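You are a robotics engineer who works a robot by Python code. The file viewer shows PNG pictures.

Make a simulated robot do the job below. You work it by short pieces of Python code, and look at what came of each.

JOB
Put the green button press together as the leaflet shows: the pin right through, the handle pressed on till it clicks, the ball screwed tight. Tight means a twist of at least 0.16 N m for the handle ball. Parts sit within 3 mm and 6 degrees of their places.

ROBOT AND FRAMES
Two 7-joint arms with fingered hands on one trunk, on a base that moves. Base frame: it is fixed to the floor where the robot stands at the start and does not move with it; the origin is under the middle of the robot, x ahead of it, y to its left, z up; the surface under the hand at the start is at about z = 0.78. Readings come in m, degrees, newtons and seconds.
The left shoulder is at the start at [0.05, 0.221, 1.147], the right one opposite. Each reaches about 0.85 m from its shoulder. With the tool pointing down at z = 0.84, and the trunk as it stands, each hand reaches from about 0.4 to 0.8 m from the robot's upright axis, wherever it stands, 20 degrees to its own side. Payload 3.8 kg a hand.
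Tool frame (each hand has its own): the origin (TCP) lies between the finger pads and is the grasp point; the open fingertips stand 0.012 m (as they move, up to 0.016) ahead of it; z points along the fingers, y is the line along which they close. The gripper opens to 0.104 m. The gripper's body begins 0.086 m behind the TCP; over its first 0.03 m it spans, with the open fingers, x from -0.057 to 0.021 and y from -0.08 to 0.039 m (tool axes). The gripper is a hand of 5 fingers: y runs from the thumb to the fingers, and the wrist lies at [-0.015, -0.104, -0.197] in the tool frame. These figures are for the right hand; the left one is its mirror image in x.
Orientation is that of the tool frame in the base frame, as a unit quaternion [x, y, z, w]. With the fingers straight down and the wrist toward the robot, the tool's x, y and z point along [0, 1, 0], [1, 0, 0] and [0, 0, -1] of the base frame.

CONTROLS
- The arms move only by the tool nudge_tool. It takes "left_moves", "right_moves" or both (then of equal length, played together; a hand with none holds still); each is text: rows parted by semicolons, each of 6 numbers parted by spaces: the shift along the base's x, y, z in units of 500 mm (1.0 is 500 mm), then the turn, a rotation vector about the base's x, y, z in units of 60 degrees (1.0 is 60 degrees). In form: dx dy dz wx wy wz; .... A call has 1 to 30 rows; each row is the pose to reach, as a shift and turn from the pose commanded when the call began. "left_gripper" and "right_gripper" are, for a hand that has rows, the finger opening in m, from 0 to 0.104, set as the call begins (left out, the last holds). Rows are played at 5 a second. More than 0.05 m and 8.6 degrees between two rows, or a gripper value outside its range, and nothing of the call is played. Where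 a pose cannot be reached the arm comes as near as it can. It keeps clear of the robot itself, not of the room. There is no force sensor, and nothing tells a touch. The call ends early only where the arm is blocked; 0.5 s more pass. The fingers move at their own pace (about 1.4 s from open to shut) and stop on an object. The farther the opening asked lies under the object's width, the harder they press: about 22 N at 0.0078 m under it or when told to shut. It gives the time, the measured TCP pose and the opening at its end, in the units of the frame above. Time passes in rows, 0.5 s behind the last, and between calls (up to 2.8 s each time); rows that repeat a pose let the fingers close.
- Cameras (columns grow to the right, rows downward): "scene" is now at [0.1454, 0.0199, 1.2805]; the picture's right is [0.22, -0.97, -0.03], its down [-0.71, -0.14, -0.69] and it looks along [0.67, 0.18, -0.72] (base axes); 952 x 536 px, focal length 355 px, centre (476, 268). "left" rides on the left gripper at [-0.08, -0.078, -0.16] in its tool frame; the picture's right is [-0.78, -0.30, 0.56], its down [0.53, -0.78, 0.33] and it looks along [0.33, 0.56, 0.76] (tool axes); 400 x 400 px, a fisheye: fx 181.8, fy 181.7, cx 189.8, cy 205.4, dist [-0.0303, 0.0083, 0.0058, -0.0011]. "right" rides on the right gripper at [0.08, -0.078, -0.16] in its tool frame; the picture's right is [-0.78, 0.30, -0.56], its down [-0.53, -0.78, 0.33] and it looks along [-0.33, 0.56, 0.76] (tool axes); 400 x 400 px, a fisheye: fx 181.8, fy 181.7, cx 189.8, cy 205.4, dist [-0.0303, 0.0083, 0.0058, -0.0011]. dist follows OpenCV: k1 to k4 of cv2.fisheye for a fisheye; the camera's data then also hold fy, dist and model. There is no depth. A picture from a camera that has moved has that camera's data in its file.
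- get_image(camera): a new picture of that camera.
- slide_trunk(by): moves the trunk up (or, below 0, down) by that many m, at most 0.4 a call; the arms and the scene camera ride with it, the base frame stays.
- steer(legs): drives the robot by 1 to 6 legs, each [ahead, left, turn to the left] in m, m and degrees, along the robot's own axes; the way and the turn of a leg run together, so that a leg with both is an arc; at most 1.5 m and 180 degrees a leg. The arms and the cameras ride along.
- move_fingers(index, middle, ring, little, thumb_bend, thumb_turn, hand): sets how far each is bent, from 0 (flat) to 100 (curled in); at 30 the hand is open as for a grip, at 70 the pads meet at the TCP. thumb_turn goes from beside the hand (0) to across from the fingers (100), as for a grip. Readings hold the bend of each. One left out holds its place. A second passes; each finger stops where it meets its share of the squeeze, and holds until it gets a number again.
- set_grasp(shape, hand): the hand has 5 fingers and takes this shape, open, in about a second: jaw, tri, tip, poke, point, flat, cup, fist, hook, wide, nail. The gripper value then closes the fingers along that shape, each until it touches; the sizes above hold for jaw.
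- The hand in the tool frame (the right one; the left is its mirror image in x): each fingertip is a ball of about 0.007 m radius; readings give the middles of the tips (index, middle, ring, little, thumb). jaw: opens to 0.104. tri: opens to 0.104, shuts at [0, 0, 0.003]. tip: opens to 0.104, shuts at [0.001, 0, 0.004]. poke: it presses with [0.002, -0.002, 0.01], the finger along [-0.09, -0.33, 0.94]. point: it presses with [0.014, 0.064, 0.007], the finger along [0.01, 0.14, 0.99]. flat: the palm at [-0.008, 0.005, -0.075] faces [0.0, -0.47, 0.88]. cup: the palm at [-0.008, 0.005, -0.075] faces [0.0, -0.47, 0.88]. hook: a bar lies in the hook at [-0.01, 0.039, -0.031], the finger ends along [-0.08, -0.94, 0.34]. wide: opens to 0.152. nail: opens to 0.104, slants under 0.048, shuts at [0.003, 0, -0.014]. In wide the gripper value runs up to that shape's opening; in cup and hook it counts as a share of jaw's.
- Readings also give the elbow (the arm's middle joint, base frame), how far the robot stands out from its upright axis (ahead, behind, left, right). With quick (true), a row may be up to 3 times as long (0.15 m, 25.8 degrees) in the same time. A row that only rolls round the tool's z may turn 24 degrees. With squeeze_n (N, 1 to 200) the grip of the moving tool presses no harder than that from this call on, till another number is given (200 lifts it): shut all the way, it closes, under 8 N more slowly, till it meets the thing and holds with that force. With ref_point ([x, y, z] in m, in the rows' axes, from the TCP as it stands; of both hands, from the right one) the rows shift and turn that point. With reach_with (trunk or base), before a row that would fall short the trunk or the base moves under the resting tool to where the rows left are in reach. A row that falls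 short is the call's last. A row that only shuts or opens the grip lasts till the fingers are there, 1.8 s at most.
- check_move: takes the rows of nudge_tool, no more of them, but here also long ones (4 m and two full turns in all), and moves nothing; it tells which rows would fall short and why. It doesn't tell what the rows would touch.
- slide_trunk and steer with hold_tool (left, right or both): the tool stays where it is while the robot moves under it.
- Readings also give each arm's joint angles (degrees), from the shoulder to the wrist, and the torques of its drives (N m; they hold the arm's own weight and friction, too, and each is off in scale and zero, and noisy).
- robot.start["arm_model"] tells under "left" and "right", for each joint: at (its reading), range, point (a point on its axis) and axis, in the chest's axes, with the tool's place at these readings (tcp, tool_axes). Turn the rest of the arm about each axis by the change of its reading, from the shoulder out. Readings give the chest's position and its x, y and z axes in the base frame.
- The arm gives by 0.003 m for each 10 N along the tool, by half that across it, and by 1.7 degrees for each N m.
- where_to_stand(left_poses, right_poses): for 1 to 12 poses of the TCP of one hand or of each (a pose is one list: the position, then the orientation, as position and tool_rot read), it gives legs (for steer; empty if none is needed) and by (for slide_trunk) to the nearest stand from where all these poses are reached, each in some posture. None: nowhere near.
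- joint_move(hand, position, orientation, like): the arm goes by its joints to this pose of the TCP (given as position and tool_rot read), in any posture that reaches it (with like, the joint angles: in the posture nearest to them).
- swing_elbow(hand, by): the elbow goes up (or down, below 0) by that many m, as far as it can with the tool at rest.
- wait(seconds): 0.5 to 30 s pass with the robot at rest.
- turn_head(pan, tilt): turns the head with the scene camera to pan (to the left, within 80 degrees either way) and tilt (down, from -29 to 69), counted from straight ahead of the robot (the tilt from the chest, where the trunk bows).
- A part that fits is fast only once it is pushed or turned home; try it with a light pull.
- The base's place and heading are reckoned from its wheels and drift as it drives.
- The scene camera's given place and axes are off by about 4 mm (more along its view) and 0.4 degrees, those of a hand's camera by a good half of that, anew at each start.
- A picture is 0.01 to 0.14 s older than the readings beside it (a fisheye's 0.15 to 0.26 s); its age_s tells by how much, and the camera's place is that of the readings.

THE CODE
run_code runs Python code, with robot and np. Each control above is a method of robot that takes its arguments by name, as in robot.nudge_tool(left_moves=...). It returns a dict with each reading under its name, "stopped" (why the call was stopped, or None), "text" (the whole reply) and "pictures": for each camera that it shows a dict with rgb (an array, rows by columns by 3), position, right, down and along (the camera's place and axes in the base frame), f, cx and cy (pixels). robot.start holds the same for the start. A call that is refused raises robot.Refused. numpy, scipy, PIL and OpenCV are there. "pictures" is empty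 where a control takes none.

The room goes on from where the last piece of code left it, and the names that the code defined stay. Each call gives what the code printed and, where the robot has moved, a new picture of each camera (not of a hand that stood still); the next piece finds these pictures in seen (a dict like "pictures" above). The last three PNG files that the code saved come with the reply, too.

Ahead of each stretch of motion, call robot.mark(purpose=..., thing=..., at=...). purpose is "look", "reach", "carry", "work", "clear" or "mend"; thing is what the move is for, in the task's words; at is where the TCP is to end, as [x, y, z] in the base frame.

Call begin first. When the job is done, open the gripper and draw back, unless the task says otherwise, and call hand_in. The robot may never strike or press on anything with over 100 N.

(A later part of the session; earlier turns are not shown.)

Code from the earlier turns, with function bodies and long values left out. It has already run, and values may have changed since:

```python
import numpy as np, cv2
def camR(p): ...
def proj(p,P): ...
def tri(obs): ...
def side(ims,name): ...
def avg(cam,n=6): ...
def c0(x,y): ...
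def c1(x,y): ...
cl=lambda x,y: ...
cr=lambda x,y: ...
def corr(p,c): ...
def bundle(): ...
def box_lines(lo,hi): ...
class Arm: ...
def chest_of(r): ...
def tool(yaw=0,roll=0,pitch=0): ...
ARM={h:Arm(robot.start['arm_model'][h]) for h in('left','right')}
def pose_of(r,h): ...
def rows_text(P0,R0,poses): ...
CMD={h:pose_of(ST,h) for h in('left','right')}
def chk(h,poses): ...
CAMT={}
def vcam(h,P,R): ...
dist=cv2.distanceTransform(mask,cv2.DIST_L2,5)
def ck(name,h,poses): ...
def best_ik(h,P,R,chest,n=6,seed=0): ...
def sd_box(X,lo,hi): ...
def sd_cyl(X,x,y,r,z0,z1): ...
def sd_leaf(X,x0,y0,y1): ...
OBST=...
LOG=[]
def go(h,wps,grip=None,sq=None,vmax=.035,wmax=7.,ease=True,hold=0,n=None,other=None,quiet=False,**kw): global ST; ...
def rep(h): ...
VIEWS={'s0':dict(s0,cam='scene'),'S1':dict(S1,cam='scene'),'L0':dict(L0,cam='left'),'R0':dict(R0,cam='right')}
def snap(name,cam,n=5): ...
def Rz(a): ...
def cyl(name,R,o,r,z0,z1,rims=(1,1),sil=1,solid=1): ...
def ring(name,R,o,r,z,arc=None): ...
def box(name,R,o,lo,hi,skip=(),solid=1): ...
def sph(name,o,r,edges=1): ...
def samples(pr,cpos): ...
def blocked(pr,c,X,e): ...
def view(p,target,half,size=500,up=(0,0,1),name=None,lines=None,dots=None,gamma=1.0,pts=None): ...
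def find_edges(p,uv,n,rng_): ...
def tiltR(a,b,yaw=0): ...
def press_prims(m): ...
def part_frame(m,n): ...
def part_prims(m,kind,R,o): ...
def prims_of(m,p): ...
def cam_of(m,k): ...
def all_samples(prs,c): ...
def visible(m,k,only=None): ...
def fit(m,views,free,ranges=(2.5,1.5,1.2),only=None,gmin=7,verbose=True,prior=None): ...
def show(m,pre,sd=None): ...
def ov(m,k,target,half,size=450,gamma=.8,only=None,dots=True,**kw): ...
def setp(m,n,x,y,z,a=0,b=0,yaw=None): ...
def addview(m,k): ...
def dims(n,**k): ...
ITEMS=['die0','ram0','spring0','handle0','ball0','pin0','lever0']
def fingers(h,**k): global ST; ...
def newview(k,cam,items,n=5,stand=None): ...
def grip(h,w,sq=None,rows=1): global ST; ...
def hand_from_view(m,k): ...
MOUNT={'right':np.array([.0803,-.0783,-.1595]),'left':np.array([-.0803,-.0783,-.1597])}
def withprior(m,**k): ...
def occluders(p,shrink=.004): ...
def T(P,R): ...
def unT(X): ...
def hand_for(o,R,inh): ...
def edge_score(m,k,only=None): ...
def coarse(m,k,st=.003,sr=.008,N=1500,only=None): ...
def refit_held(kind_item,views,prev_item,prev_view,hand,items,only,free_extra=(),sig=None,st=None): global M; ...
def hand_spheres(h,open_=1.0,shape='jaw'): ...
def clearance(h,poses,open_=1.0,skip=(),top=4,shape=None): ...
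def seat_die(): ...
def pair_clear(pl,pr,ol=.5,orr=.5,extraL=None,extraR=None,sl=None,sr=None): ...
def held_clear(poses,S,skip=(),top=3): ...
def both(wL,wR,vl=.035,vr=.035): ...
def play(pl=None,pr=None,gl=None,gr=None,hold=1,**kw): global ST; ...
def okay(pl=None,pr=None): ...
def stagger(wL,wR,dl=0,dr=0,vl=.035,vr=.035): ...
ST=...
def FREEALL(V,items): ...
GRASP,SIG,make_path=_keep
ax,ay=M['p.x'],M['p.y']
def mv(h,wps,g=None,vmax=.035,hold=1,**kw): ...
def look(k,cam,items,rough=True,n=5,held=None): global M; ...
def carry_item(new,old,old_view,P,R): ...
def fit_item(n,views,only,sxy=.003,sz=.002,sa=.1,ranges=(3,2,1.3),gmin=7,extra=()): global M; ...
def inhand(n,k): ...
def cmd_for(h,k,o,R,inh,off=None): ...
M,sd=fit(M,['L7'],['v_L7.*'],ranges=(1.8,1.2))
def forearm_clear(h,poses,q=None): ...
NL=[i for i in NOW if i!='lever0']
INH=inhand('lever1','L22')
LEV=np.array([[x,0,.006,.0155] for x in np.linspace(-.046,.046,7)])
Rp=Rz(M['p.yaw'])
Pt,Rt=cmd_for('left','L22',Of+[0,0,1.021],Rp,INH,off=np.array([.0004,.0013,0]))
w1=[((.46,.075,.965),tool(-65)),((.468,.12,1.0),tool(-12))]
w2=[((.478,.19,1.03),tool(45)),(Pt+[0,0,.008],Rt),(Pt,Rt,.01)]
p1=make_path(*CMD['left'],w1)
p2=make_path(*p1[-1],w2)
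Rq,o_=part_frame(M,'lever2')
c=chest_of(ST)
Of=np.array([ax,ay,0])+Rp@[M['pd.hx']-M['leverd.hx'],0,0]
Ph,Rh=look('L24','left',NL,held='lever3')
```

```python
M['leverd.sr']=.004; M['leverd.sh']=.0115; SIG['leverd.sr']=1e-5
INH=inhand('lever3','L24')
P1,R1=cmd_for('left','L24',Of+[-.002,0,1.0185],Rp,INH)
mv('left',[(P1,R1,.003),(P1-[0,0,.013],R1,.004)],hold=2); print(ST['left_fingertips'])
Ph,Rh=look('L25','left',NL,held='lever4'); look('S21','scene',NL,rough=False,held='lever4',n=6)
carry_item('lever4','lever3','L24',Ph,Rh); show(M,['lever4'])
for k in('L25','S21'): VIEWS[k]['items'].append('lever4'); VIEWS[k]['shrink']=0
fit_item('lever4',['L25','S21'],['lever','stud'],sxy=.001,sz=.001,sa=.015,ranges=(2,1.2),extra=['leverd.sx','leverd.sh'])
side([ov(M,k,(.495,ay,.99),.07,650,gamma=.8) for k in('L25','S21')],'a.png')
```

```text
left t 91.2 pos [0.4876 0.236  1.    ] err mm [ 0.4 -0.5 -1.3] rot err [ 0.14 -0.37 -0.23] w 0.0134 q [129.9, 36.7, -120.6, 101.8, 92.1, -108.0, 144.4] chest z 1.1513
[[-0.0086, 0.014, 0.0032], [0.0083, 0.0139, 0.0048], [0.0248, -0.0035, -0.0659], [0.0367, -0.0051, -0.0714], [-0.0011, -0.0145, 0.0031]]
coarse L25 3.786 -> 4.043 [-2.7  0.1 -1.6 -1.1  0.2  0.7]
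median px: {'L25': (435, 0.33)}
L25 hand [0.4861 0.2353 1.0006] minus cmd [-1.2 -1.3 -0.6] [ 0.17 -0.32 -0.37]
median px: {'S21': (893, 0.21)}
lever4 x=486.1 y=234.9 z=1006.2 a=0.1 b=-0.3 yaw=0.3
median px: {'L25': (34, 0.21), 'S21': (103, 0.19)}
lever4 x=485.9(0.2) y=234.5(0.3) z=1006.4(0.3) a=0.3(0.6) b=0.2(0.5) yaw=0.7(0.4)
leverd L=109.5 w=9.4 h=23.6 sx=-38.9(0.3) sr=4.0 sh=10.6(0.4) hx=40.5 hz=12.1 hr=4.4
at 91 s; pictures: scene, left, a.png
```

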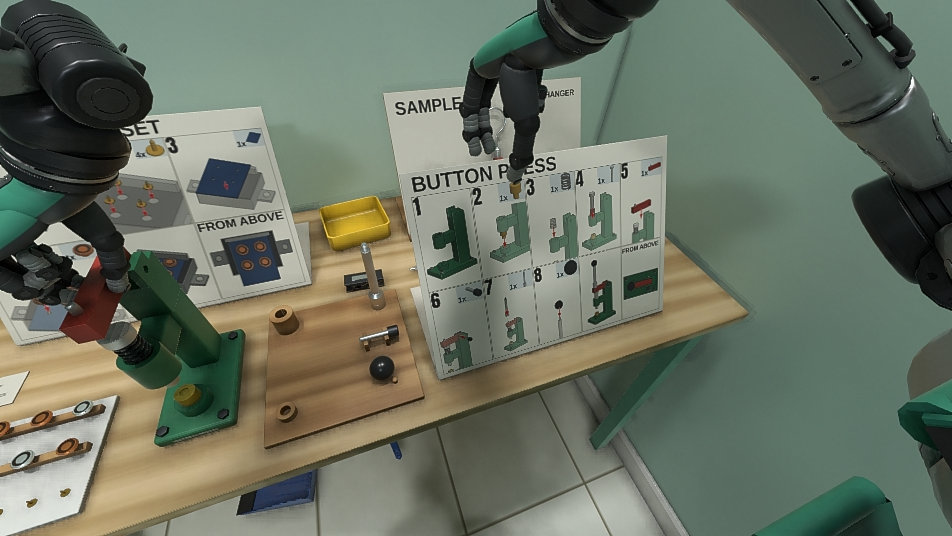

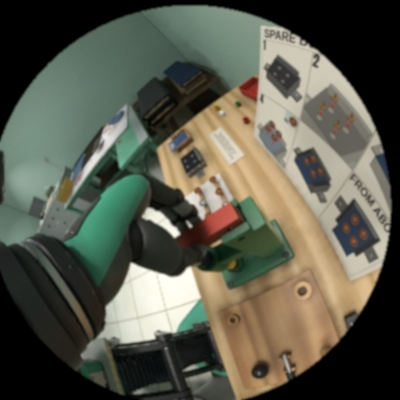

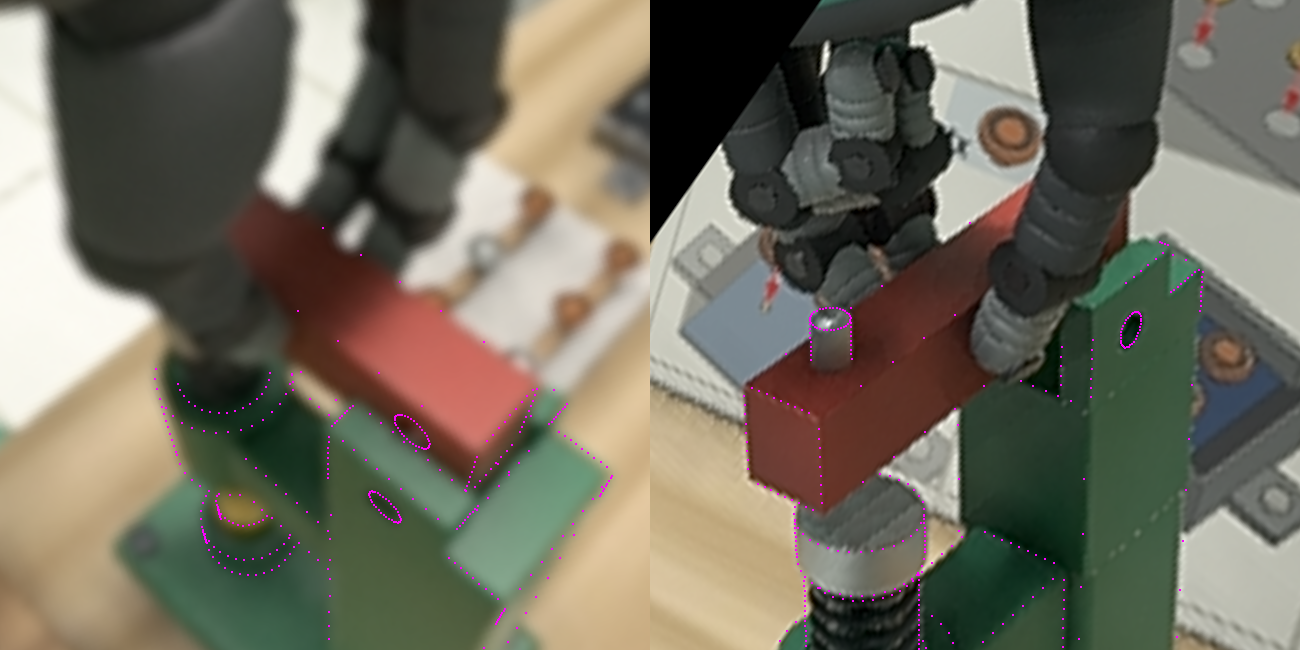

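```python
P0,R0_=CMD['left']
mv('left',[(P0+[.0003,0,-.012],R0_,.005),(P0+[.0025,0,-.0155],R0_,.003),(P0+[.0025,0,-.0172],R0_,.002)],hold=2); print(ST['left_fingertips'],ST['left_joint torques'],LOG[-2]['left_joint torques'])
Ph,Rh=look('L26','left',NL,held='lever5'); look('S22','scene',NL,rough=False,held='lever5',n=6)
carry_item('lever5','lever4','L25',Ph,Rh); show(M,['lever5'])
for k in('L26','S22'): VIEWS[k]['items'].append('lever5'); VIEWS[k]['shrink']=0
fit_item('lever5',['L26','S22'],['lever','stud'],sxy=.001,sz=.001,sa=.015,ranges=(2,1.2))
def hole_err(n):
    Rq,oq=part_frame(M,n); h=oq+Rq@[M['leverd.hx'],0,-M['leverd.hz']]; f=np.array([M['p.x'],M['p.y'],M['p.z']])+Rz(M['p.yaw'])@[M['pd.hx'],0,M['pd.hz']]; return ((h-f)*1000).round(2)
print('lever hole minus fork hole',hole_err('lever5'))
side([ov(M,k,(.495,ay,.98),.07,650,gamma=.8) for k in('L26','S22')],'a.png')
```

```text
left t 93.1 pos [0.4884 0.2354 0.9842] err mm [-1.3 -1.1  0.1] rot err [ 0.14 -0.37 -0.23] w 0.0134 q [128.0, 36.5, -121.1, 101.7, 90.9, -106.7, 145.3] chest z 1.1513
[[-0.0086, 0.014, 0.0032], [0.0083, 0.0139, 0.0048], [0.0248, -0.0035, -0.0659], [0.0367, -0.0051, -0.0714], [-0.0011, -0.0145, 0.0031]] [20.66, -2.21, 7.15, -3.1, -0.86, -0.74, 0.02] [20.22, -2.76, 7.06, -2.96, -0.64, -0.97, -0.01]
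coarse L26 3.556 -> 3.965 [-1.9  2.1 -4.2  0.1 -0.4  1.9]
median px: {'L26': (400, 0.29)}
L26 hand [0.488  0.2351 0.9843] minus cmd [-1.7 -1.5  0.2] [ 0.18 -0.27 -0.4 ]
median px: {'S22': (829, 0.21)}
lever5 x=487.8 y=234.3 z=990.1 a=0.3 b=0.3 yaw=0.6
median px: {'L26': (24, 0.14), 'S22': (100, 0.2)}
lever5 x=487.5(0.2) y=234.6(0.2) z=989.8(0.3) a=0.4(0.5) b=0.5(0.5) yaw=0.3(0.4)
lever hole minus fork hole [-1.    0.08 -0.37]
at 93 s; pictures: scene, left, a.png
```

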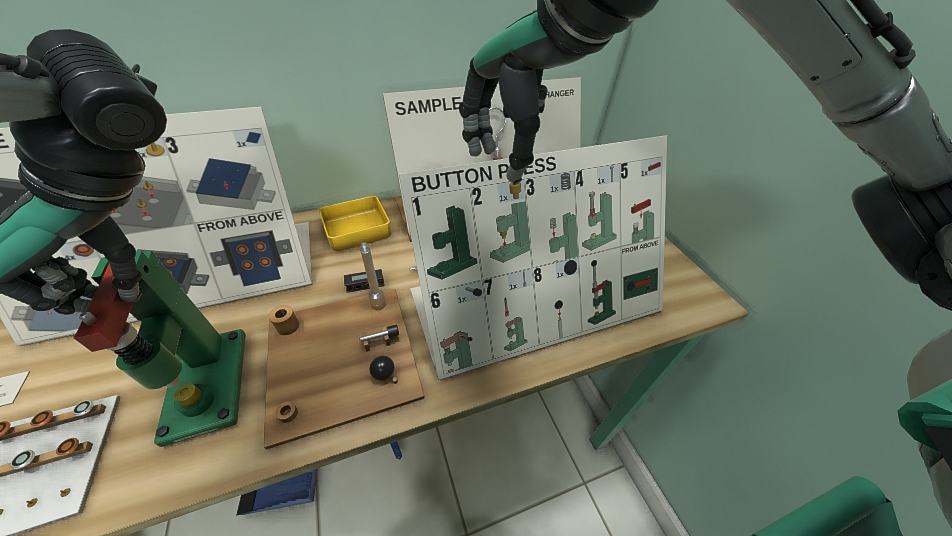

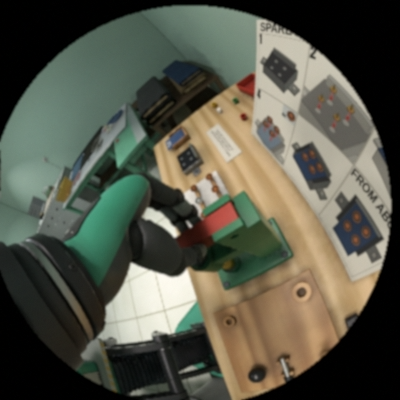

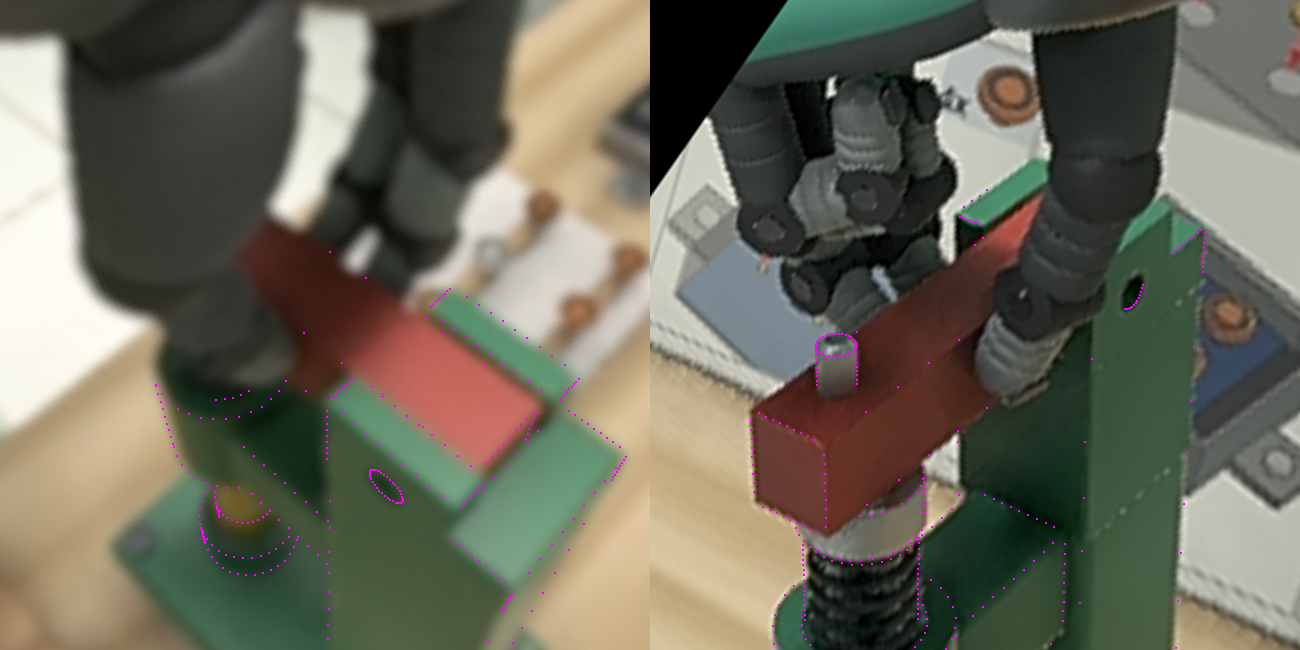

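```python
P0,R0_=CMD['left']
mv('left',[(P0+[.0010,0,-.0008],R0_)],hold=1); print(ST['left_joint torques'])
look('S23','scene',NL,rough=False,held='lever5',n=6); VIEWS['S23']['items'].append('lever5'); VIEWS['S23']['shrink']=0
Ph,Rh=look('L27','left',NL,held='lever5'); VIEWS['L27']['items'].append('lever5'); VIEWS['L27']['shrink']=0
fit_item('lever5',['L27','S23'],['lever','stud'],sxy=.0015,sz=.001,sa=.015,ranges=(2,1.2)); e=hole_err('lever5'); print(e)
if abs(e[0])<.6:
    robot.mark(purpose="clear", thing="lever", at=[0.47,0.36,1.08])
    grip('left',0.04,sq=200)
    look('S24','scene',NL,rough=False,held='lever6',n=6); Ph,Rh=look('L28','left',NL,held='lever6')
    for k in [k for k in M if k.startswith('lever5.')]: M[k.replace('lever5','lever6')]=M[k]
    for k in('L28','S24'): VIEWS[k]['items'].append('lever6'); VIEWS[k]['shrink']=0
    fit_item('lever6',['L28','S24'],['lever','stud'],sxy=.0015,sz=.001,sa=.015,ranges=(2,1.2)); print(hole_err('lever6'))
    side([ov(M,k,(.495,ay,.98),.07,650,gamma=.8) for k in('L28','S24')],'a.png')
```

```text
left t 93.6 pos [0.4886 0.2354 0.984 ] err mm [-2.1 -1.1  0.7] rot err [ 0.14 -0.37 -0.23] w 0.0134 q [127.9, 36.4, -121.1, 101.5, 90.9, -106.7, 145.2] chest z 1.152
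[20.37, -3.29, 7.23, -3.44, -1.15, -0.41, 0.09]
median px: {'S23': (828, 0.21)}
coarse L27 3.657 -> 4.073 [-2.9  0.8 -4.5 -0.5 -0.3  1.5]
median px: {'L27': (403, 0.28)}
L27 hand [0.4881 0.235  0.9844] minus cmd [-2.6 -1.5  1.1] [ 0.17 -0.24 -0.37]
median px: {'L27': (22, 0.15), 'S23': (102, 0.14)}
lever5 x=487.6(0.2) y=234.7(0.3) z=989.4(0.3) a=0.4(0.5) b=0.6(0.5) yaw=0.3(0.4)
[-0.94  0.19 -0.77]
at 94 s; pictures: scene
```

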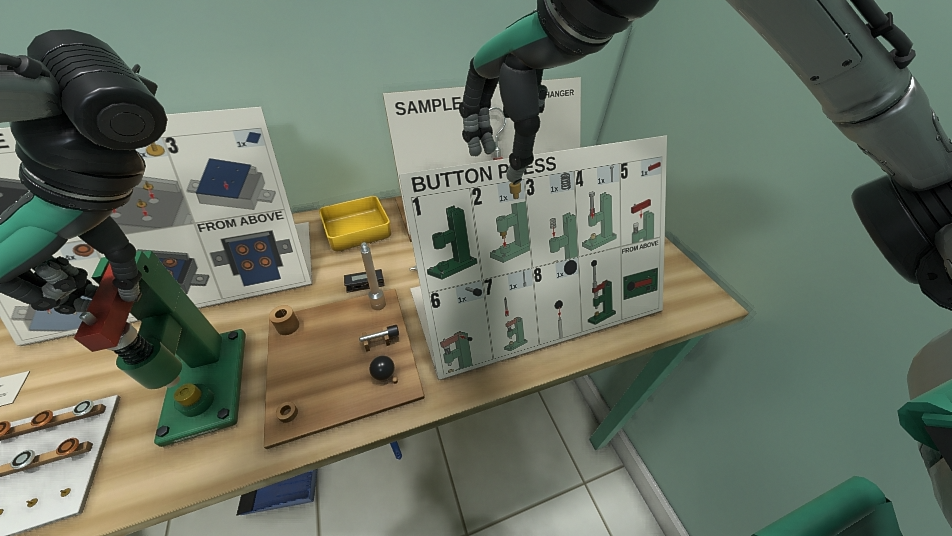

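```python
def lev_check(sv,lv,n='lever5'):
    look(sv,'scene',NL,rough=False,held=n,n=6); VIEWS[sv]['items'].append(n); VIEWS[sv]['shrink']=0
    look(lv,'left',NL,held=n); VIEWS[lv]['items'].append(n); VIEWS[lv]['shrink']=0
    fit_item(n,[sv,lv],['lever','stud'],sxy=.0015,sz=.001,sa=.015,ranges=(2,1.2)); e=hole_err(n); print('hole error',e); return e
P0,R0_=CMD['left']
mv('left',[(P0+[.0003,0,.0016],R0_)],hold=1); print(ST['left_joint torques'])
e=lev_check('S25','L29')
side([ov(M,'L29',(.54,ay,.98),.03,500,gamma=.8),ov(M,'L29',(.54,ay,.98),.03,500,gamma=.8,dots=False),ov(M,'S25',(.529,ay-.019,.978),.015,500,gamma=.5)],'a.png')
```

```text
left t 94.2 pos [0.4888 0.2354 0.9845] err mm [-2.2 -1.1 -0.4] rot err [ 0.14 -0.37 -0.23] w 0.0134 q [127.9, 36.4, -121.0, 101.5, 91.0, -106.7, 145.1] chest z 1.1519
[21.56, -3.48, 7.76, -3.67, -1.25, -0.51, 0.08]
median px: {'S25': (834, 0.21)}
coarse L29 3.875 -> 3.996 [-1.2  1.2 -2.9  0.6  0.7  1.4]
median px: {'L29': (408, 0.32)}
L29 hand [0.4885 0.2351 0.9846] minus cmd [-2.5 -1.5 -0.3] [ 0.1  -0.17 -0.42]
median px: {'S25': (102, 0.18), 'L29': (24, 0.12)}
lever5 x=487.7(0.2) y=234.7(0.3) z=989.6(0.3) a=0.3(0.5) b=0.8(0.5) yaw=0.4(0.4)
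hole error [-0.87  0.21 -0.73]
at 94 s; pictures: scene, a.png
```

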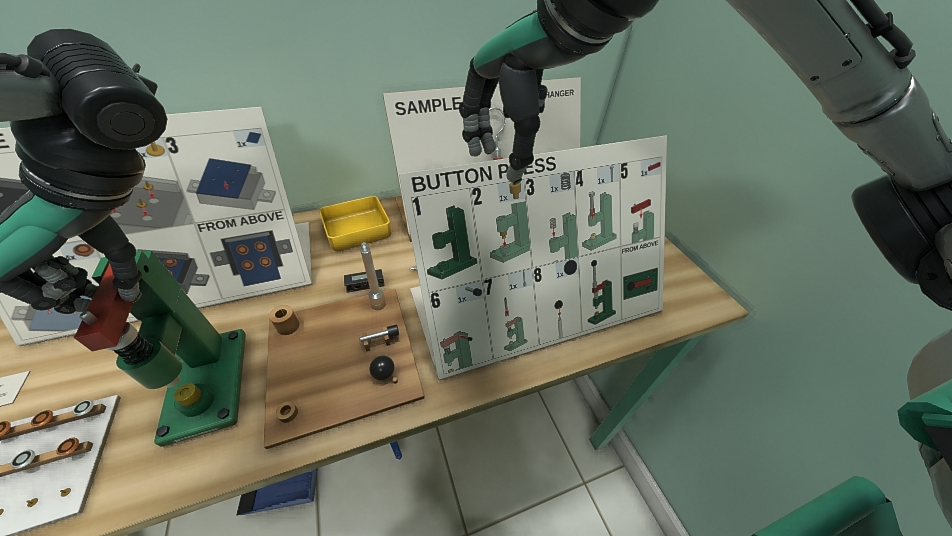

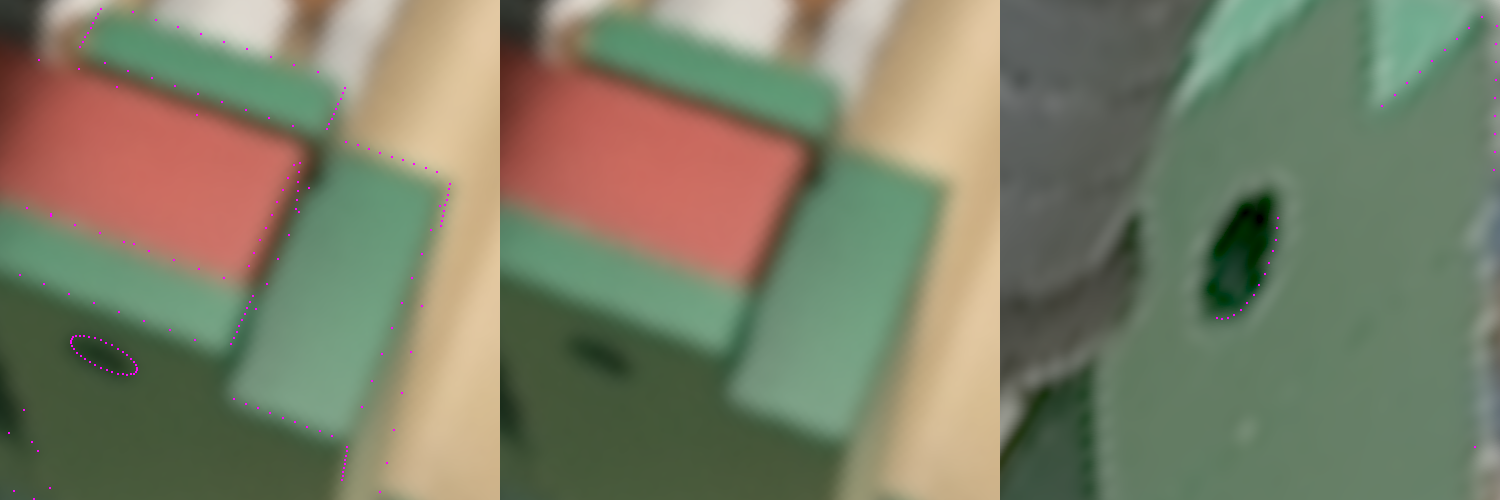

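```python
P0,R0_=CMD['left']
mv('left',[(P0+[-.0012,0,-.0016],R0_)],hold=0)
robot.mark(purpose="clear", thing="lever", at=[0.47,0.36,1.08])
grip('left',0.04,sq=200)
for k in [k for k in M if k.startswith('lever5.')]: M[k.replace('lever5','lever6')]=M[k]
e=lev_check('S26','L30','lever6')
side([ov(M,k,(.495,ay,.98),.07,650,gamma=.8) for k in('L30','S26')],'a.png')
```

```text
left t 94.7 pos [0.4885 0.2354 0.984 ] err mm [-1.3 -1.1  0.7] rot err [ 0.14 -0.37 -0.23] w 0.0134 q [127.9, 36.5, -121.0, 101.7, 90.9, -106.7, 145.3] chest z 1.152
left t 96.4 pos [0.4898 0.2351 0.9836] err mm [-0.  -1.4  0.3] rot err [ 0.14 -0.37 -0.23] w 0.0401 q [127.9, 36.5, -121.0, 101.7, 90.8, -106.6, 145.3] chest z 1.152
  bend [55.0, 55.0, 96.0, 97.0, 54.0, 100.0] tips [[-0.0084, 0.0267, 0.004], [0.0091, 0.0271, 0.0045], [0.0251, -0.0059, -0.0571], [0.0376, -0.0079, -0.0628], [0.0, -0.0291, 0.0033]] tq [18.16, -2.55, 6.14, -2.59, -0.41, -0.62, -0.01] None
median px: {'S26': (824, 0.24)}
coarse L30 3.589 -> 3.77 [-2.7  1.6 -3.   0.9  1.2  2. ]
median px: {'L30': (392, 0.32)}
L30 hand [0.4885 0.2351 0.9837] minus cmd [-1.3 -1.4  0.4] [ 0.07 -0.26 -0.47]
median px: {'S26': (103, 0.15), 'L30': (25, 0.21)}
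lever6 x=487.6(0.2) y=234.9(0.3) z=989.2(0.3) a=-0.1(0.5) b=0.7(0.5) yaw=0.4(0.4)
hole error [-1.03  0.33 -1.13]
at 96 s; pictures: scene, left, a.png
```

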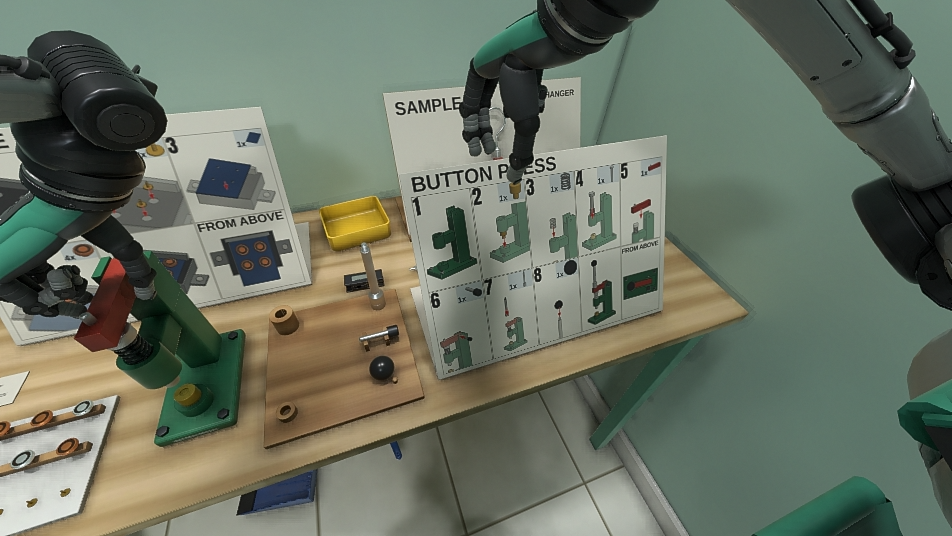

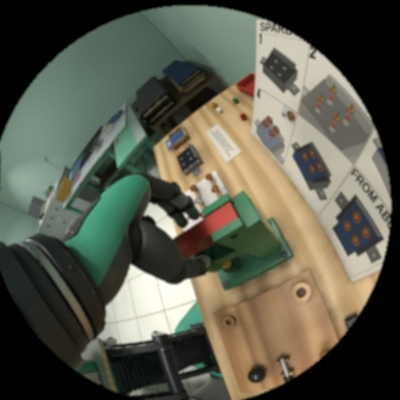

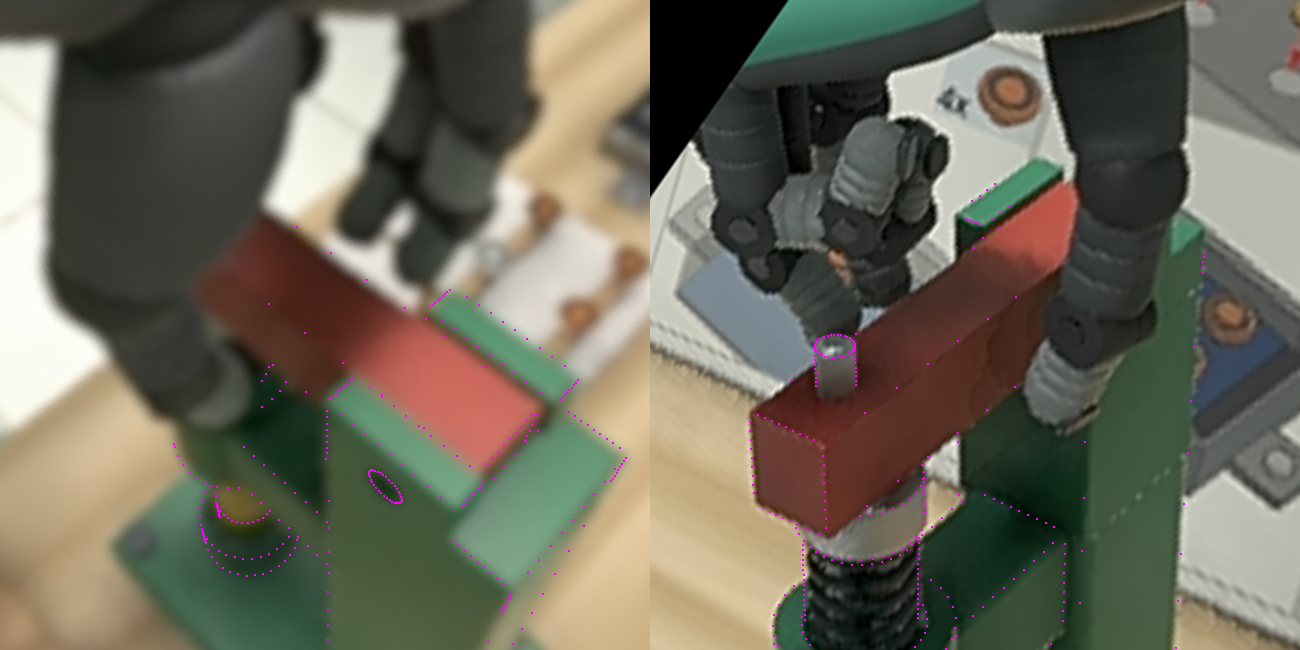

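```python
OBST['lever']=lambda X:np.minimum(sd_box(X,(.433,ay-.0095,.965),(.543,ay+.01,.9895)),sd_cyl(X,.449,ay,.004,.98,1.001))
NOW=['die9','spring5','ram6','lever6','handle0','ball0','pin0']
P0,R0_=CMD['left']
w=[(P0+[0,0,.04],R0_,.02),((.52,.24,1.06),tool(30)),((.58,.245,1.05),tool(-80))]
pl=make_path(P0,R0_,w,wmax=7.8); print(len(pl),clearance('left',pl,.4),forearm_clear('left',pl[::3]),pair_clear(pl,[CMD['right']]*40))
q=vcam('left',np.array([.58,.375,1.05]),tool(-80)); uv=proj(q,np.array([(.529,.19,.978),(.449,.235,1.0),(.449,.235,1.13),(.449,.235,1.15)])); print(q['position'],uv,dist[uv[:,1].astype(int),uv[:,0].astype(int)])
if okay(pl=pl) and len(pl)<=30:
    play(pl=pl,hold=0)
    look('S27','scene',NOW,rough=False,n=8)
    print(ST['stands out'],ST['left_elbow'],ST['right_elbow'])
```

```text
26 [('lever', 8, 0), ('column', 11, 0), ('spring', 31, 0), ('guide', 64, 0)] (np.float64(0.123), 'lever', 0, array([ 129.,   37., -120.,  101.,   92., -108.,  144.])) (197, 3)
[0.4862 0.4385 1.2104] [[220.2428 140.8195]
 [265.1073 128.1794]
 [229.78    56.869 ]
 [221.0822  42.9972]] [52.5287 67.2    21.3783  9.3938]
every row is in reach
left t 102.1 pos [0.5784 0.2429 1.0504] err mm [-1.6 -2.1  0.4] rot err [-0.21 -0.25  0.1 ] w 0.0401 q [115.0, 49.1, -99.5, 67.5, 131.6, -79.3, -62.9] chest z 1.1523
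median px: {'S27': (1055, 0.2)}
[0.644, 0.333, 0.487, 0.535] [0.2582, 0.4237, 1.2006] [0.2228, -0.4626, 1.1368]
at 102 s; pictures: scene, left
```

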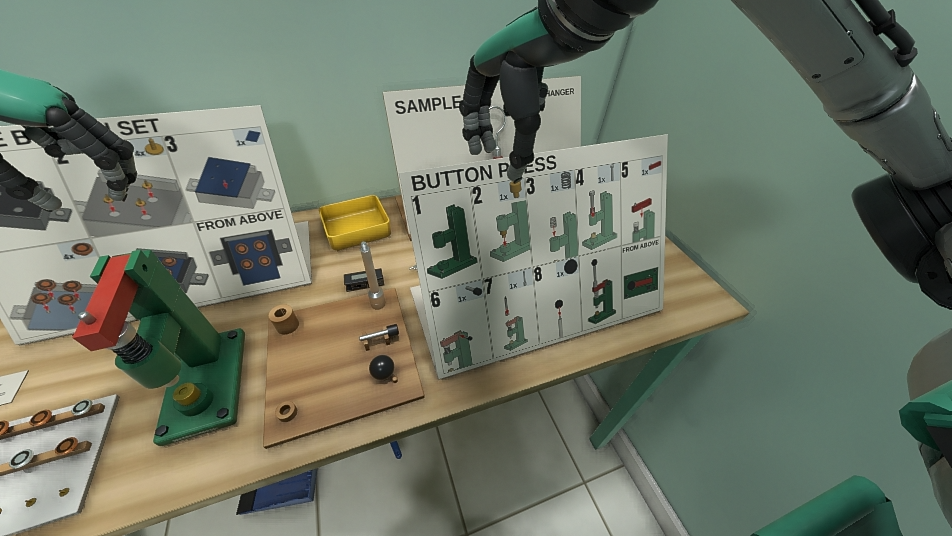

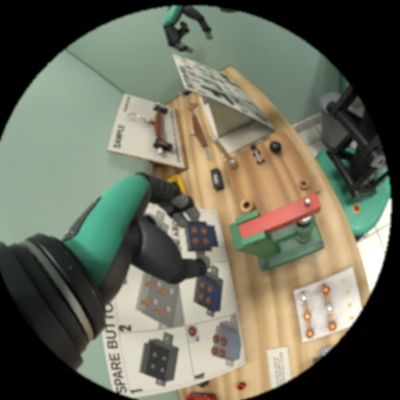

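```python
old={h:pose_of(ST,h) for h in CMD}; b0=np.array(ST['robot x, y, heading'])
robot.mark(purpose="reach", thing="pin", at=[0.481,-0.033,0.812])
ST=robot.steer(legs=[[0,0.13,0]]); print(ST['stopped'],b0,ST['robot x, y, heading'])
b1=np.array(ST['robot x, y, heading']); Rb=Rz(np.radians(b1[2]-b0[2]))
for h in CMD:
    CMD[h]=(Rb@(CMD[h][0]-[b0[0],b0[1],0])+[b1[0],b1[1],0],Rb@CMD[h][1]); rep(h)
ST=robot.set_grasp(shape='tip',hand='right'); print(ST['right_fingertips'],ST['right_bend'])
for k in('x','y','z','yaw'): M['stand1.'+k]=0.
STAND='stand1'
for k,c in(('S28','scene'),('L31','left'),('R28','right')): newview(k,c,NOW,6,stand=STAND)
side([ov(M,'S28',(.49,.15,.89),.17,800)],'a.png')
```

```text
None [-0.0021  0.0015  0.    ] [-0.0029, 0.1297, 0.0]
left t 104.1 pos [0.5803 0.373  1.051 ] err mm [ 1.1 -0.2  1. ] rot err [-0.1  -0.12  0.1 ] w 0.0401 q [114.9, 48.8, -99.5, 67.1, 131.7, -79.4, -62.9] chest z 1.1507
right t 104.1 pos [ 0.4501 -0.0427  1.101 ] err mm [ 0.9 -0.9  1. ] rot err [ 0.1  -0.24 -0.18] w 0.0459 q [87.8, 58.9, -49.1, 126.1, 74.1, -96.5, 49.5] chest z 1.1507
[[0.0, 0.0549, 0.0034], [-0.0089, -0.0035, -0.0433], [-0.025, -0.0069, -0.0559], [-0.0367, -0.0077, -0.0621], [0.0007, -0.0591, 0.0015]] [32.0, 91.0, 95.0, 96.0, 34.0, 100.0]
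at 109 s; pictures: scene, right, left, a.png
```

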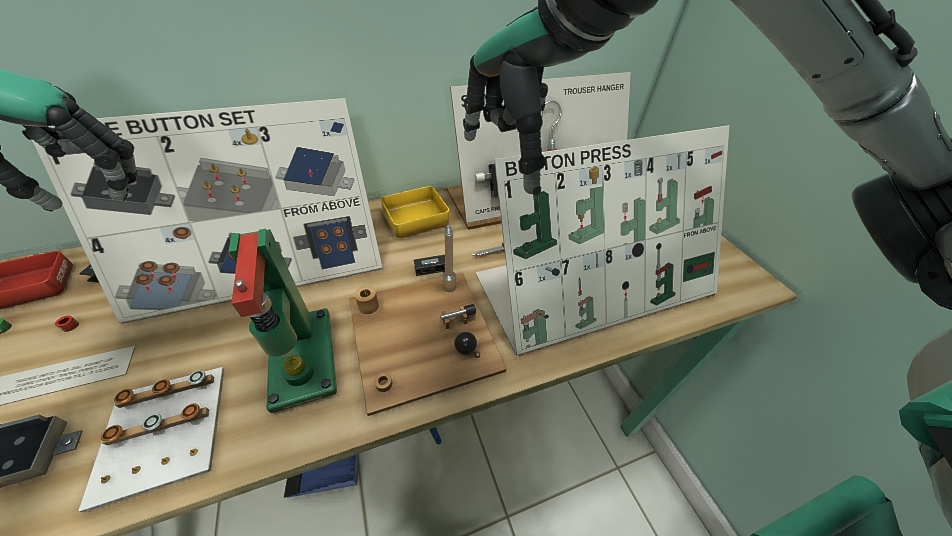

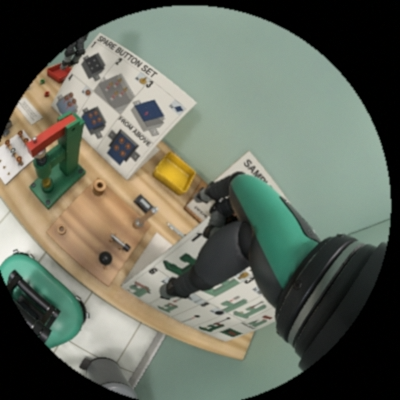

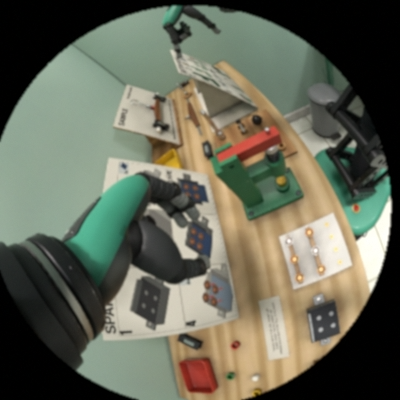

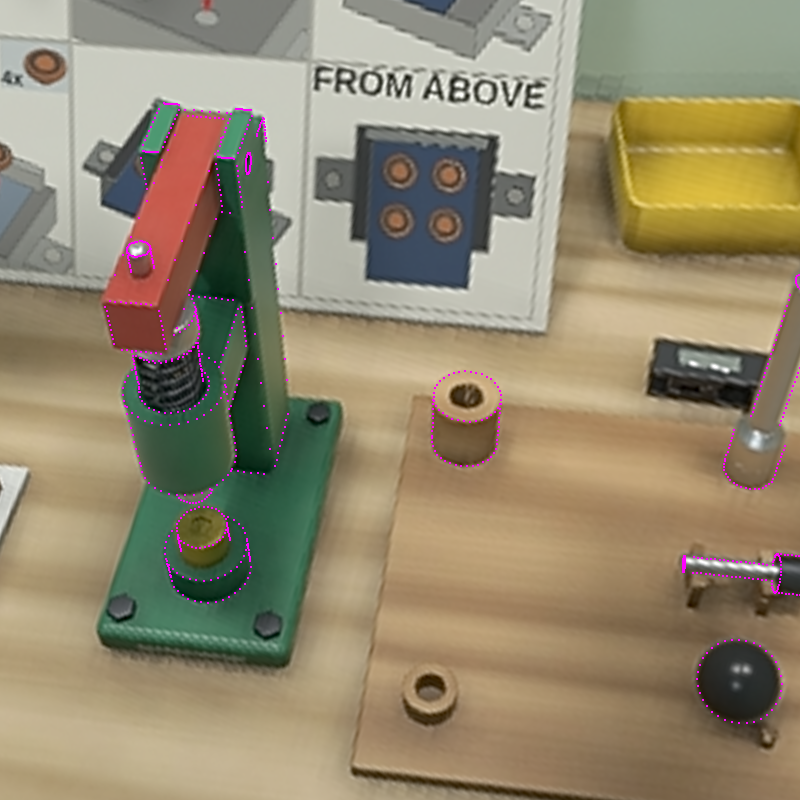

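```python
def hand_from_view(m,k):
    p=VIEWS[k]; h=p['cam']; mm=dict(m)
    for i in range(6): mm['%s.c%d'%(h,i)]=0.
    q=cam_of(mm,k); R=camR(q).T@CAMT[h]['R']; return q['position']-R@MOUNT[h],R
SIG['stand1.z']=1e-5; SIG['stand1.yaw']=.01
N3=['S28','L31','R28']
M,sd=fit(M,N3,['stand1.*']+['v_%s.*'%k for k in N3],ranges=(2.5,1.5)); show(M,['stand1'],sd)
for k in('S21','S26','L30','S19'): pass
V=['s0','S1','S27','S28','S19','R1','R2','R14','R19','R21','R24','R28','L4','L10','L18','L30','L31','L7','S15']
for n in('lever6','ram6','spring5'): SIG.update({n+'.x':.002,n+'.y':.002,n+'.z':.002})
SIG.update({'lever6.a':.005,'lever6.b':.01,'lever6.yaw':.02,'lever2.z':.002,'pind.rs':.0005,'pin0.a':.01,'leverd.hx':.0005,'leverd.hz':.0005})
M['pin0.a']=0; M['pind.rs']=.004
M,sd=fit(M,V,FREEALL(V,ITEMS+['spring1','die9','lever6','lever2','ram6','spring5'])+['stand1.*'],ranges=(1.5,1.2))
show(M,['stand1','p','pd','lever6','leverd','ram6','pin0','pind','handle0','handled','ball0','balld','left','right','scene']); print(hole_err('lever6'))
for k in('R28','L31'): print(k,(hand_from_view(M,k)[0]-CMD[VIEWS[k]['cam']][0])*1000)
o_=part_frame(M,'pin0')[1]+[0,.012,0]
side([ov(M,k,o_,.035,400,gamma=.8) for k in('S28','S27','L7','R2')],'a.png')
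```

```text
median px: {'S28': (1060, 0.27), 'L31': (920, 0.27), 'R28': (1009, 0.22)}
stand1 x=-0.3(0.6) y=0.6(0.6) z=0.0(0.0) yaw=-0.1(0.1)
median px: {'s0': (1429, 0.16), 'S1': (1405, 0.14), 'S27': (1046, 0.15), 'S28': (1053, 0.19), 'S19': (1011, 0.14), 'R1': (1248, 0.21), 'R2': (799, 0.23), 'R14': (385, 0.22), 'R19': (829, 0.2), 'R21': (757, 0.21), 'R24': (543, 0.3), 'R28': (978, 0.19), 'L4': (393, 0.23), 'L10': (667, 0.31), 'L18': (645, 0.31), 'L30': (416, 0.26), 'L31': (890, 0.21), 'L7': (393, 0.22), 'S15': (898, 0.18)}
stand1 x=-0.4 y=0.3 z=0.0 yaw=-0.1
p x=454.7 y=234.6 z=815.8 yaw=0.2
pd rb=18.9 zb=-18.0 rh=6.3 rg=19.9 g0=64.0 g1=107.9 rr=13.7 rbo=8.2 g2=103.9 aw=13.3 a0=70.3 a1=101.2 c0=58.3 c1=104.6 c2=89.8 c3=89.0 cw=18.8 sw=10.8 zf=149.4 zt=176.3 zk=163.5 hx=74.0 hz=162.2 hr=4.3 b0=-39.0 b1=112.0 bw=44.0 cwl=17.9
lever6 x=487.9 y=235.2 z=989.3 a=-0.1 b=-0.1 yaw=0.2
leverd L=109.5 w=9.7 h=23.7 sx=-38.8 sr=4.0 sh=10.9 hx=40.9 hz=11.6 hr=4.5
ram6 x=454.6 y=234.4 z=964.9 a=-0.1 b=0.1
pin0 x=480.0 y=-24.7 z=808.4 a=0.1 b=0.0 yaw=1.5
pind r=8.8 h=16.4 rs=3.0 L=41.4
handle0 x=554.6 y=-19.9 z=790.5 a=0.1 b=-0.1
handled r=12.5 h=27.9 rs=6.9 L=129.2 rt=2.7 ht=12.4
ball0 x=423.7 y=-6.2 z=805.5 a=0.0 b=0.0
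balld r=17.5
left c0=0.9 c1=5.5 c2=2.0 c3=1.5 c4=0.2 c5=0.7
right c0=0.7 c1=0.2 c2=-3.9 c3=1.1 c4=-0.1 c5=1.2
scene c0=1.5 c1=-0.5 c2=-4.3 c3=-2.5 c4=-0.4 c5=-1.5
[ 0.05  0.45 -0.3 ]
R28 [-0.6332  0.1089  1.138 ]
L31 [ 0.1694 -0.9917  0.8729]
at 109 s; pictures: a.png
```

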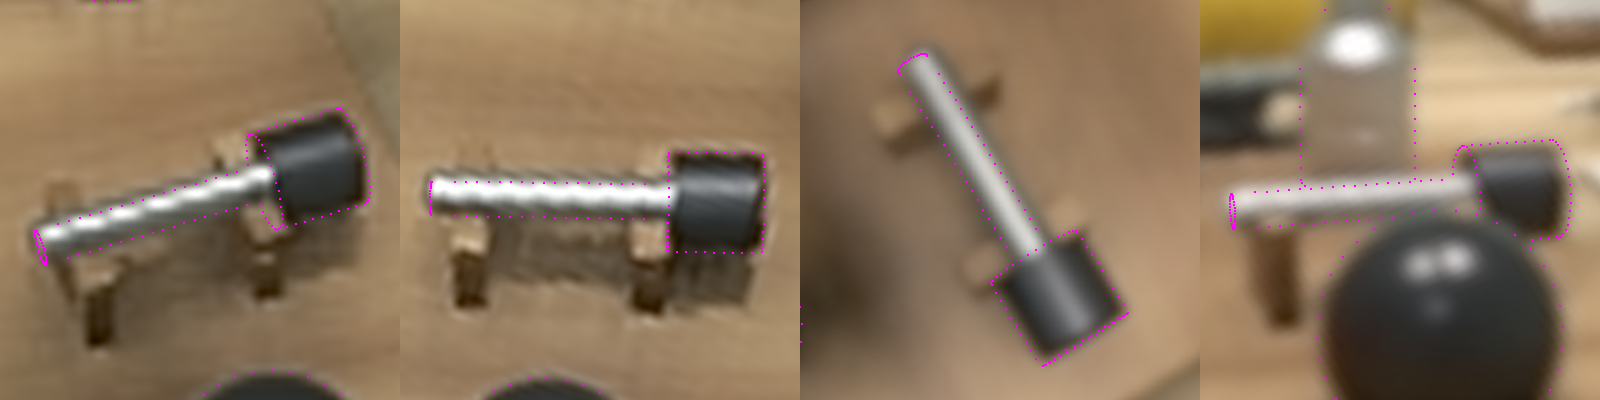

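```python
M['pin0.yaw']=M['p.yaw']; M['pind.rs']=.0038; SIG['pind.rs']=1e-5; ax,ay=M['p.x'],M['p.y']
OBST['pin']=lambda X:sd_box(X,(.468,-.0245,.78),(.492,.018,.8125))
OBST['ball']=lambda X:np.linalg.norm(X-[M['ball0.x'],M['ball0.y'],M['ball0.z']],axis=-1)-.0175
Cp=np.array([.4802,-.0337,.8084])
for a in(12,15,18,21):
    Rq=tool(0,-a); P=Cp-Rq@[.0005,0,.0038]; print(a,clearance('right',[(P+[0,.1*z,z],Rq) for z in(0,.03,.06,.1,.15)],.3),forearm_clear('right',[(P,Rq)])[:2])
Rpin=tool(0.2,-17); Pg=Cp-Rpin@[.0005,0,.0038]
w=[((.472,-.005,.97),tool(3,-13)),(Pg+[0,.008,.05],Rpin,.025)]
pr=make_path(*CMD['right'],w); print(len(pr),clearance('right',pr,.6),forearm_clear('right',pr[::2]))
ck('whole','right',[x[:2] for x in w]+[(Pg,Rpin),(Pg+[0,.02,.1],Rpin),((.529,.16,.982),Rpin),((.529,.207,.982),Rpin)])
if clearance('right',pr,.6)[0][1]>8:
    play(pr=pr,gr=.034,hold=1); print(ST['right_fingertips'])
    Ph,Rh=look('R29','right',NOW); tips=Ph+np.array(ST['right_fingertips'])@Rh.T
    side([ov(M,'R29',Cp+[0,.012,.015],.055,600,gamma=.8,pts=list(tips))],'a.png')
```

```text
12 [('pin', 6, 0), ('handle', 10, 1), ('leaf', 11, 0), ('ball', 12, 0)] (np.float64(0.056), 'leaf')
15 [('pin', 6, 0), ('handle', 10, 0), ('ball', 11, 0), ('tray', 13, 0)] (np.float64(0.061), 'leaf')
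18 [('pin', 6, 0), ('handle', 10, 0), ('ball', 10, 0), ('tray', 13, 0)] (np.float64(0.066), 'leaf')
21 [('pin', 6, 0), ('ball', 10, 0), ('handle', 10, 0), ('tray', 13, 0)] (np.float64(0.072), 'leaf')
11 [('handle', 7, 10), ('leaf', 20, 10), ('ball', 35, 10), ('pin', 45, 10)] (np.float64(0.088), 'leaf', 5, array([ 73.,  47., -80., 122.,  31., -93.,  65.]))
whole : every row is in reach
at 112 s; pictures: scene
```

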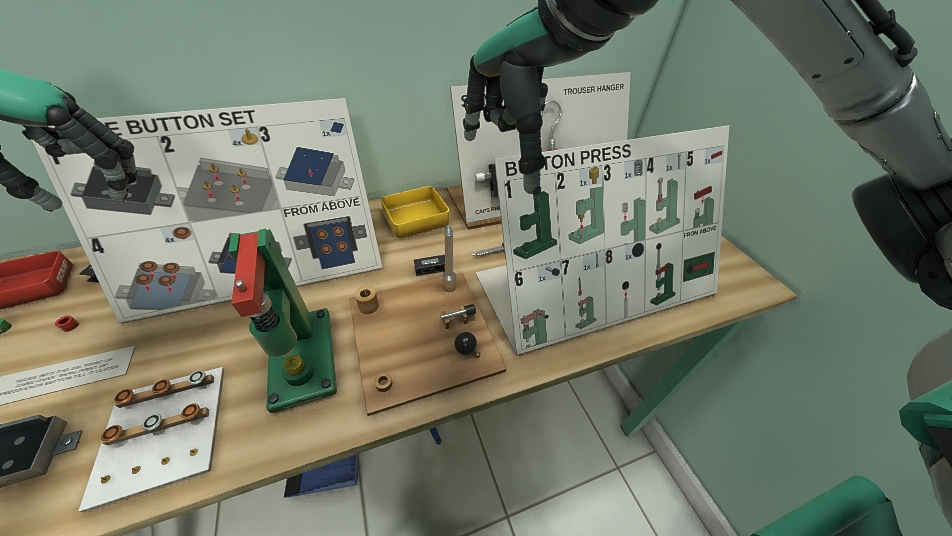

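```python
Rpin=tool(0.2,-15); Pg=Cp-Rpin@[.0005,0,.0038]
w=[((.465,-.008,.97),tool(3,-12)),(Pg+[-.005,.006,.045],Rpin,.025)]
pr=make_path(*CMD['right'],w); c1_=clearance('right',pr,.45); print(len(pr),c1_,forearm_clear('right',pr[::2])[:2])
if c1_[0][1]>8:
    play(pr=pr,gr=.032,hold=1); print(ST['right_fingertips'])
    Ph,Rh=look('R29','right',NOW); tips=Ph+np.array(ST['right_fingertips'])@Rh.T
    side([ov(M,'R29',Cp+[0,.012,.015],.055,600,gamma=.8,pts=list(tips))],'a.png')
```

```text
11 [('handle', 13, 10), ('leaf', 16, 10), ('ball', 32, 10), ('pin', 35, 10)] (np.float64(0.085), 'leaf')
right t 116.1 pos [ 0.4742 -0.0276  0.8584] err mm [-1.  -0.4  1.2] rot err [ 0.45 -0.22 -0.01] w 0.0338 q [71.8, 49.7, -79.2, 123.6, 31.2, -91.2, 66.2] chest z 1.1503
[[0.0003, 0.0232, 0.0038], [-0.0091, -0.0037, -0.0469], [-0.0258, -0.0073, -0.055], [-0.0367, -0.0077, -0.0621], [0.0004, -0.0244, 0.0033]]
coarse R29 3.554 -> 4.599 [-0.3 -2.7  2.6  2.2 -1.7 -1.9]
median px: {'R29': (341, 0.31)}
R29 hand [ 0.4748 -0.0267  0.8593] minus cmd [-0.4  0.5  2.1] [ 0.47 -0.15 -0.1 ]
at 116 s; pictures: scene, right, a.png
```

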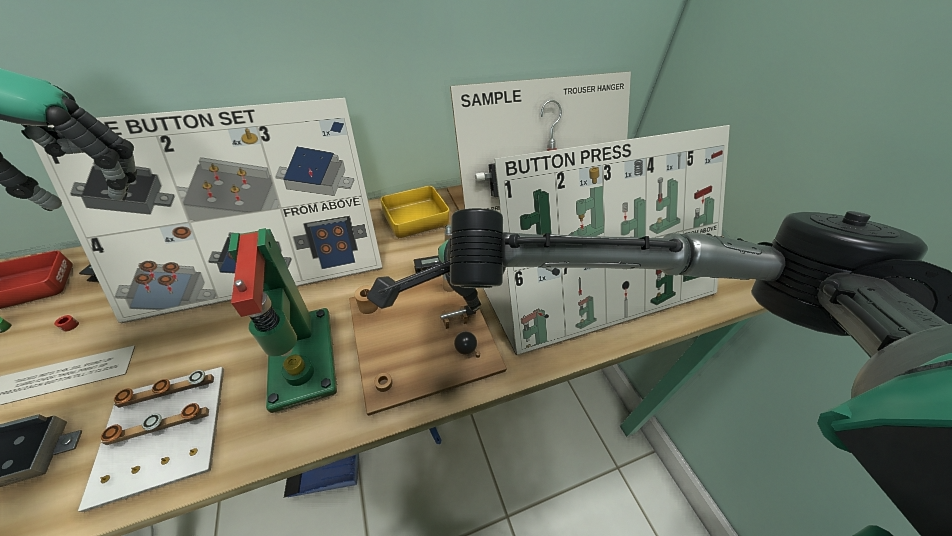

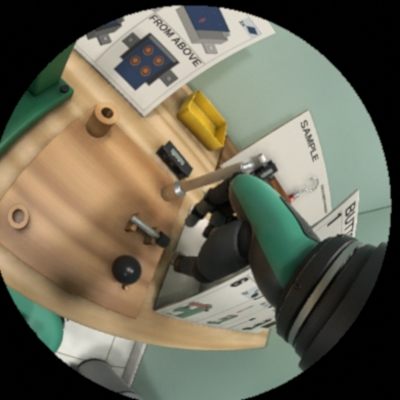

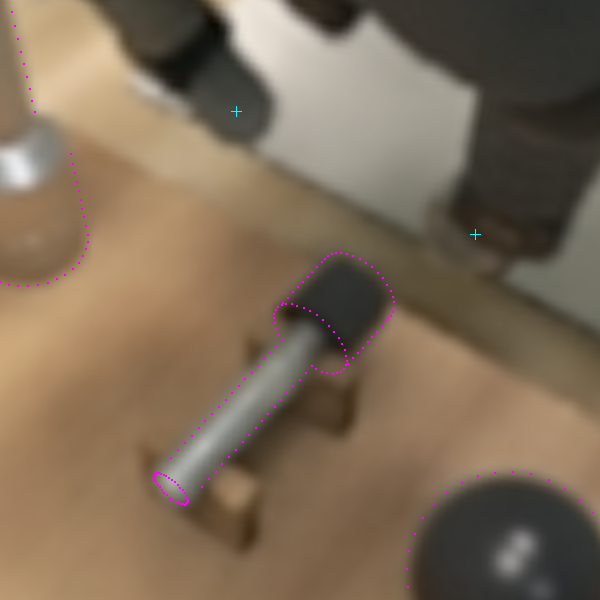

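```python
mv('right',[(Pg+[.0006,-.0003,-.0008],Rpin)],vmax=.015,hold=2)
Ph,Rh=look('R30','right',NOW); tips=Ph+np.array(ST['right_fingertips'])@Rh.T; print((tips[[0,4]]-Cp)*1000)
side([ov(M,'R30',Cp+[0,.012,.005],.045,550,gamma=.7,pts=list(tips))],'a.png')
```

```text
right t 117.7 pos [ 0.4825 -0.0328  0.8125] err mm [1.7 0.7 1.1] rot err [ 0.45 -0.22 -0.01] w 0.0338 q [67.5, 49.3, -81.7, 119.4, 25.8, -85.8, 67.1] chest z 1.1503
coarse R30 4.3 -> 4.368 [ 2.8 -1.3  2.2 -0.  -0.8 -0.5]
median px: {'R30': (347, 0.25)}
R30 hand [ 0.4811 -0.0332  0.8121] minus cmd [0.3 0.3 0.7] [ 0.52 -0.07 -0.16]
[[ 24.1297  -0.1066   0.0181]
 [-23.471    0.0806   0.4223]]
at 118 s; pictures: scene, right, a.png
```

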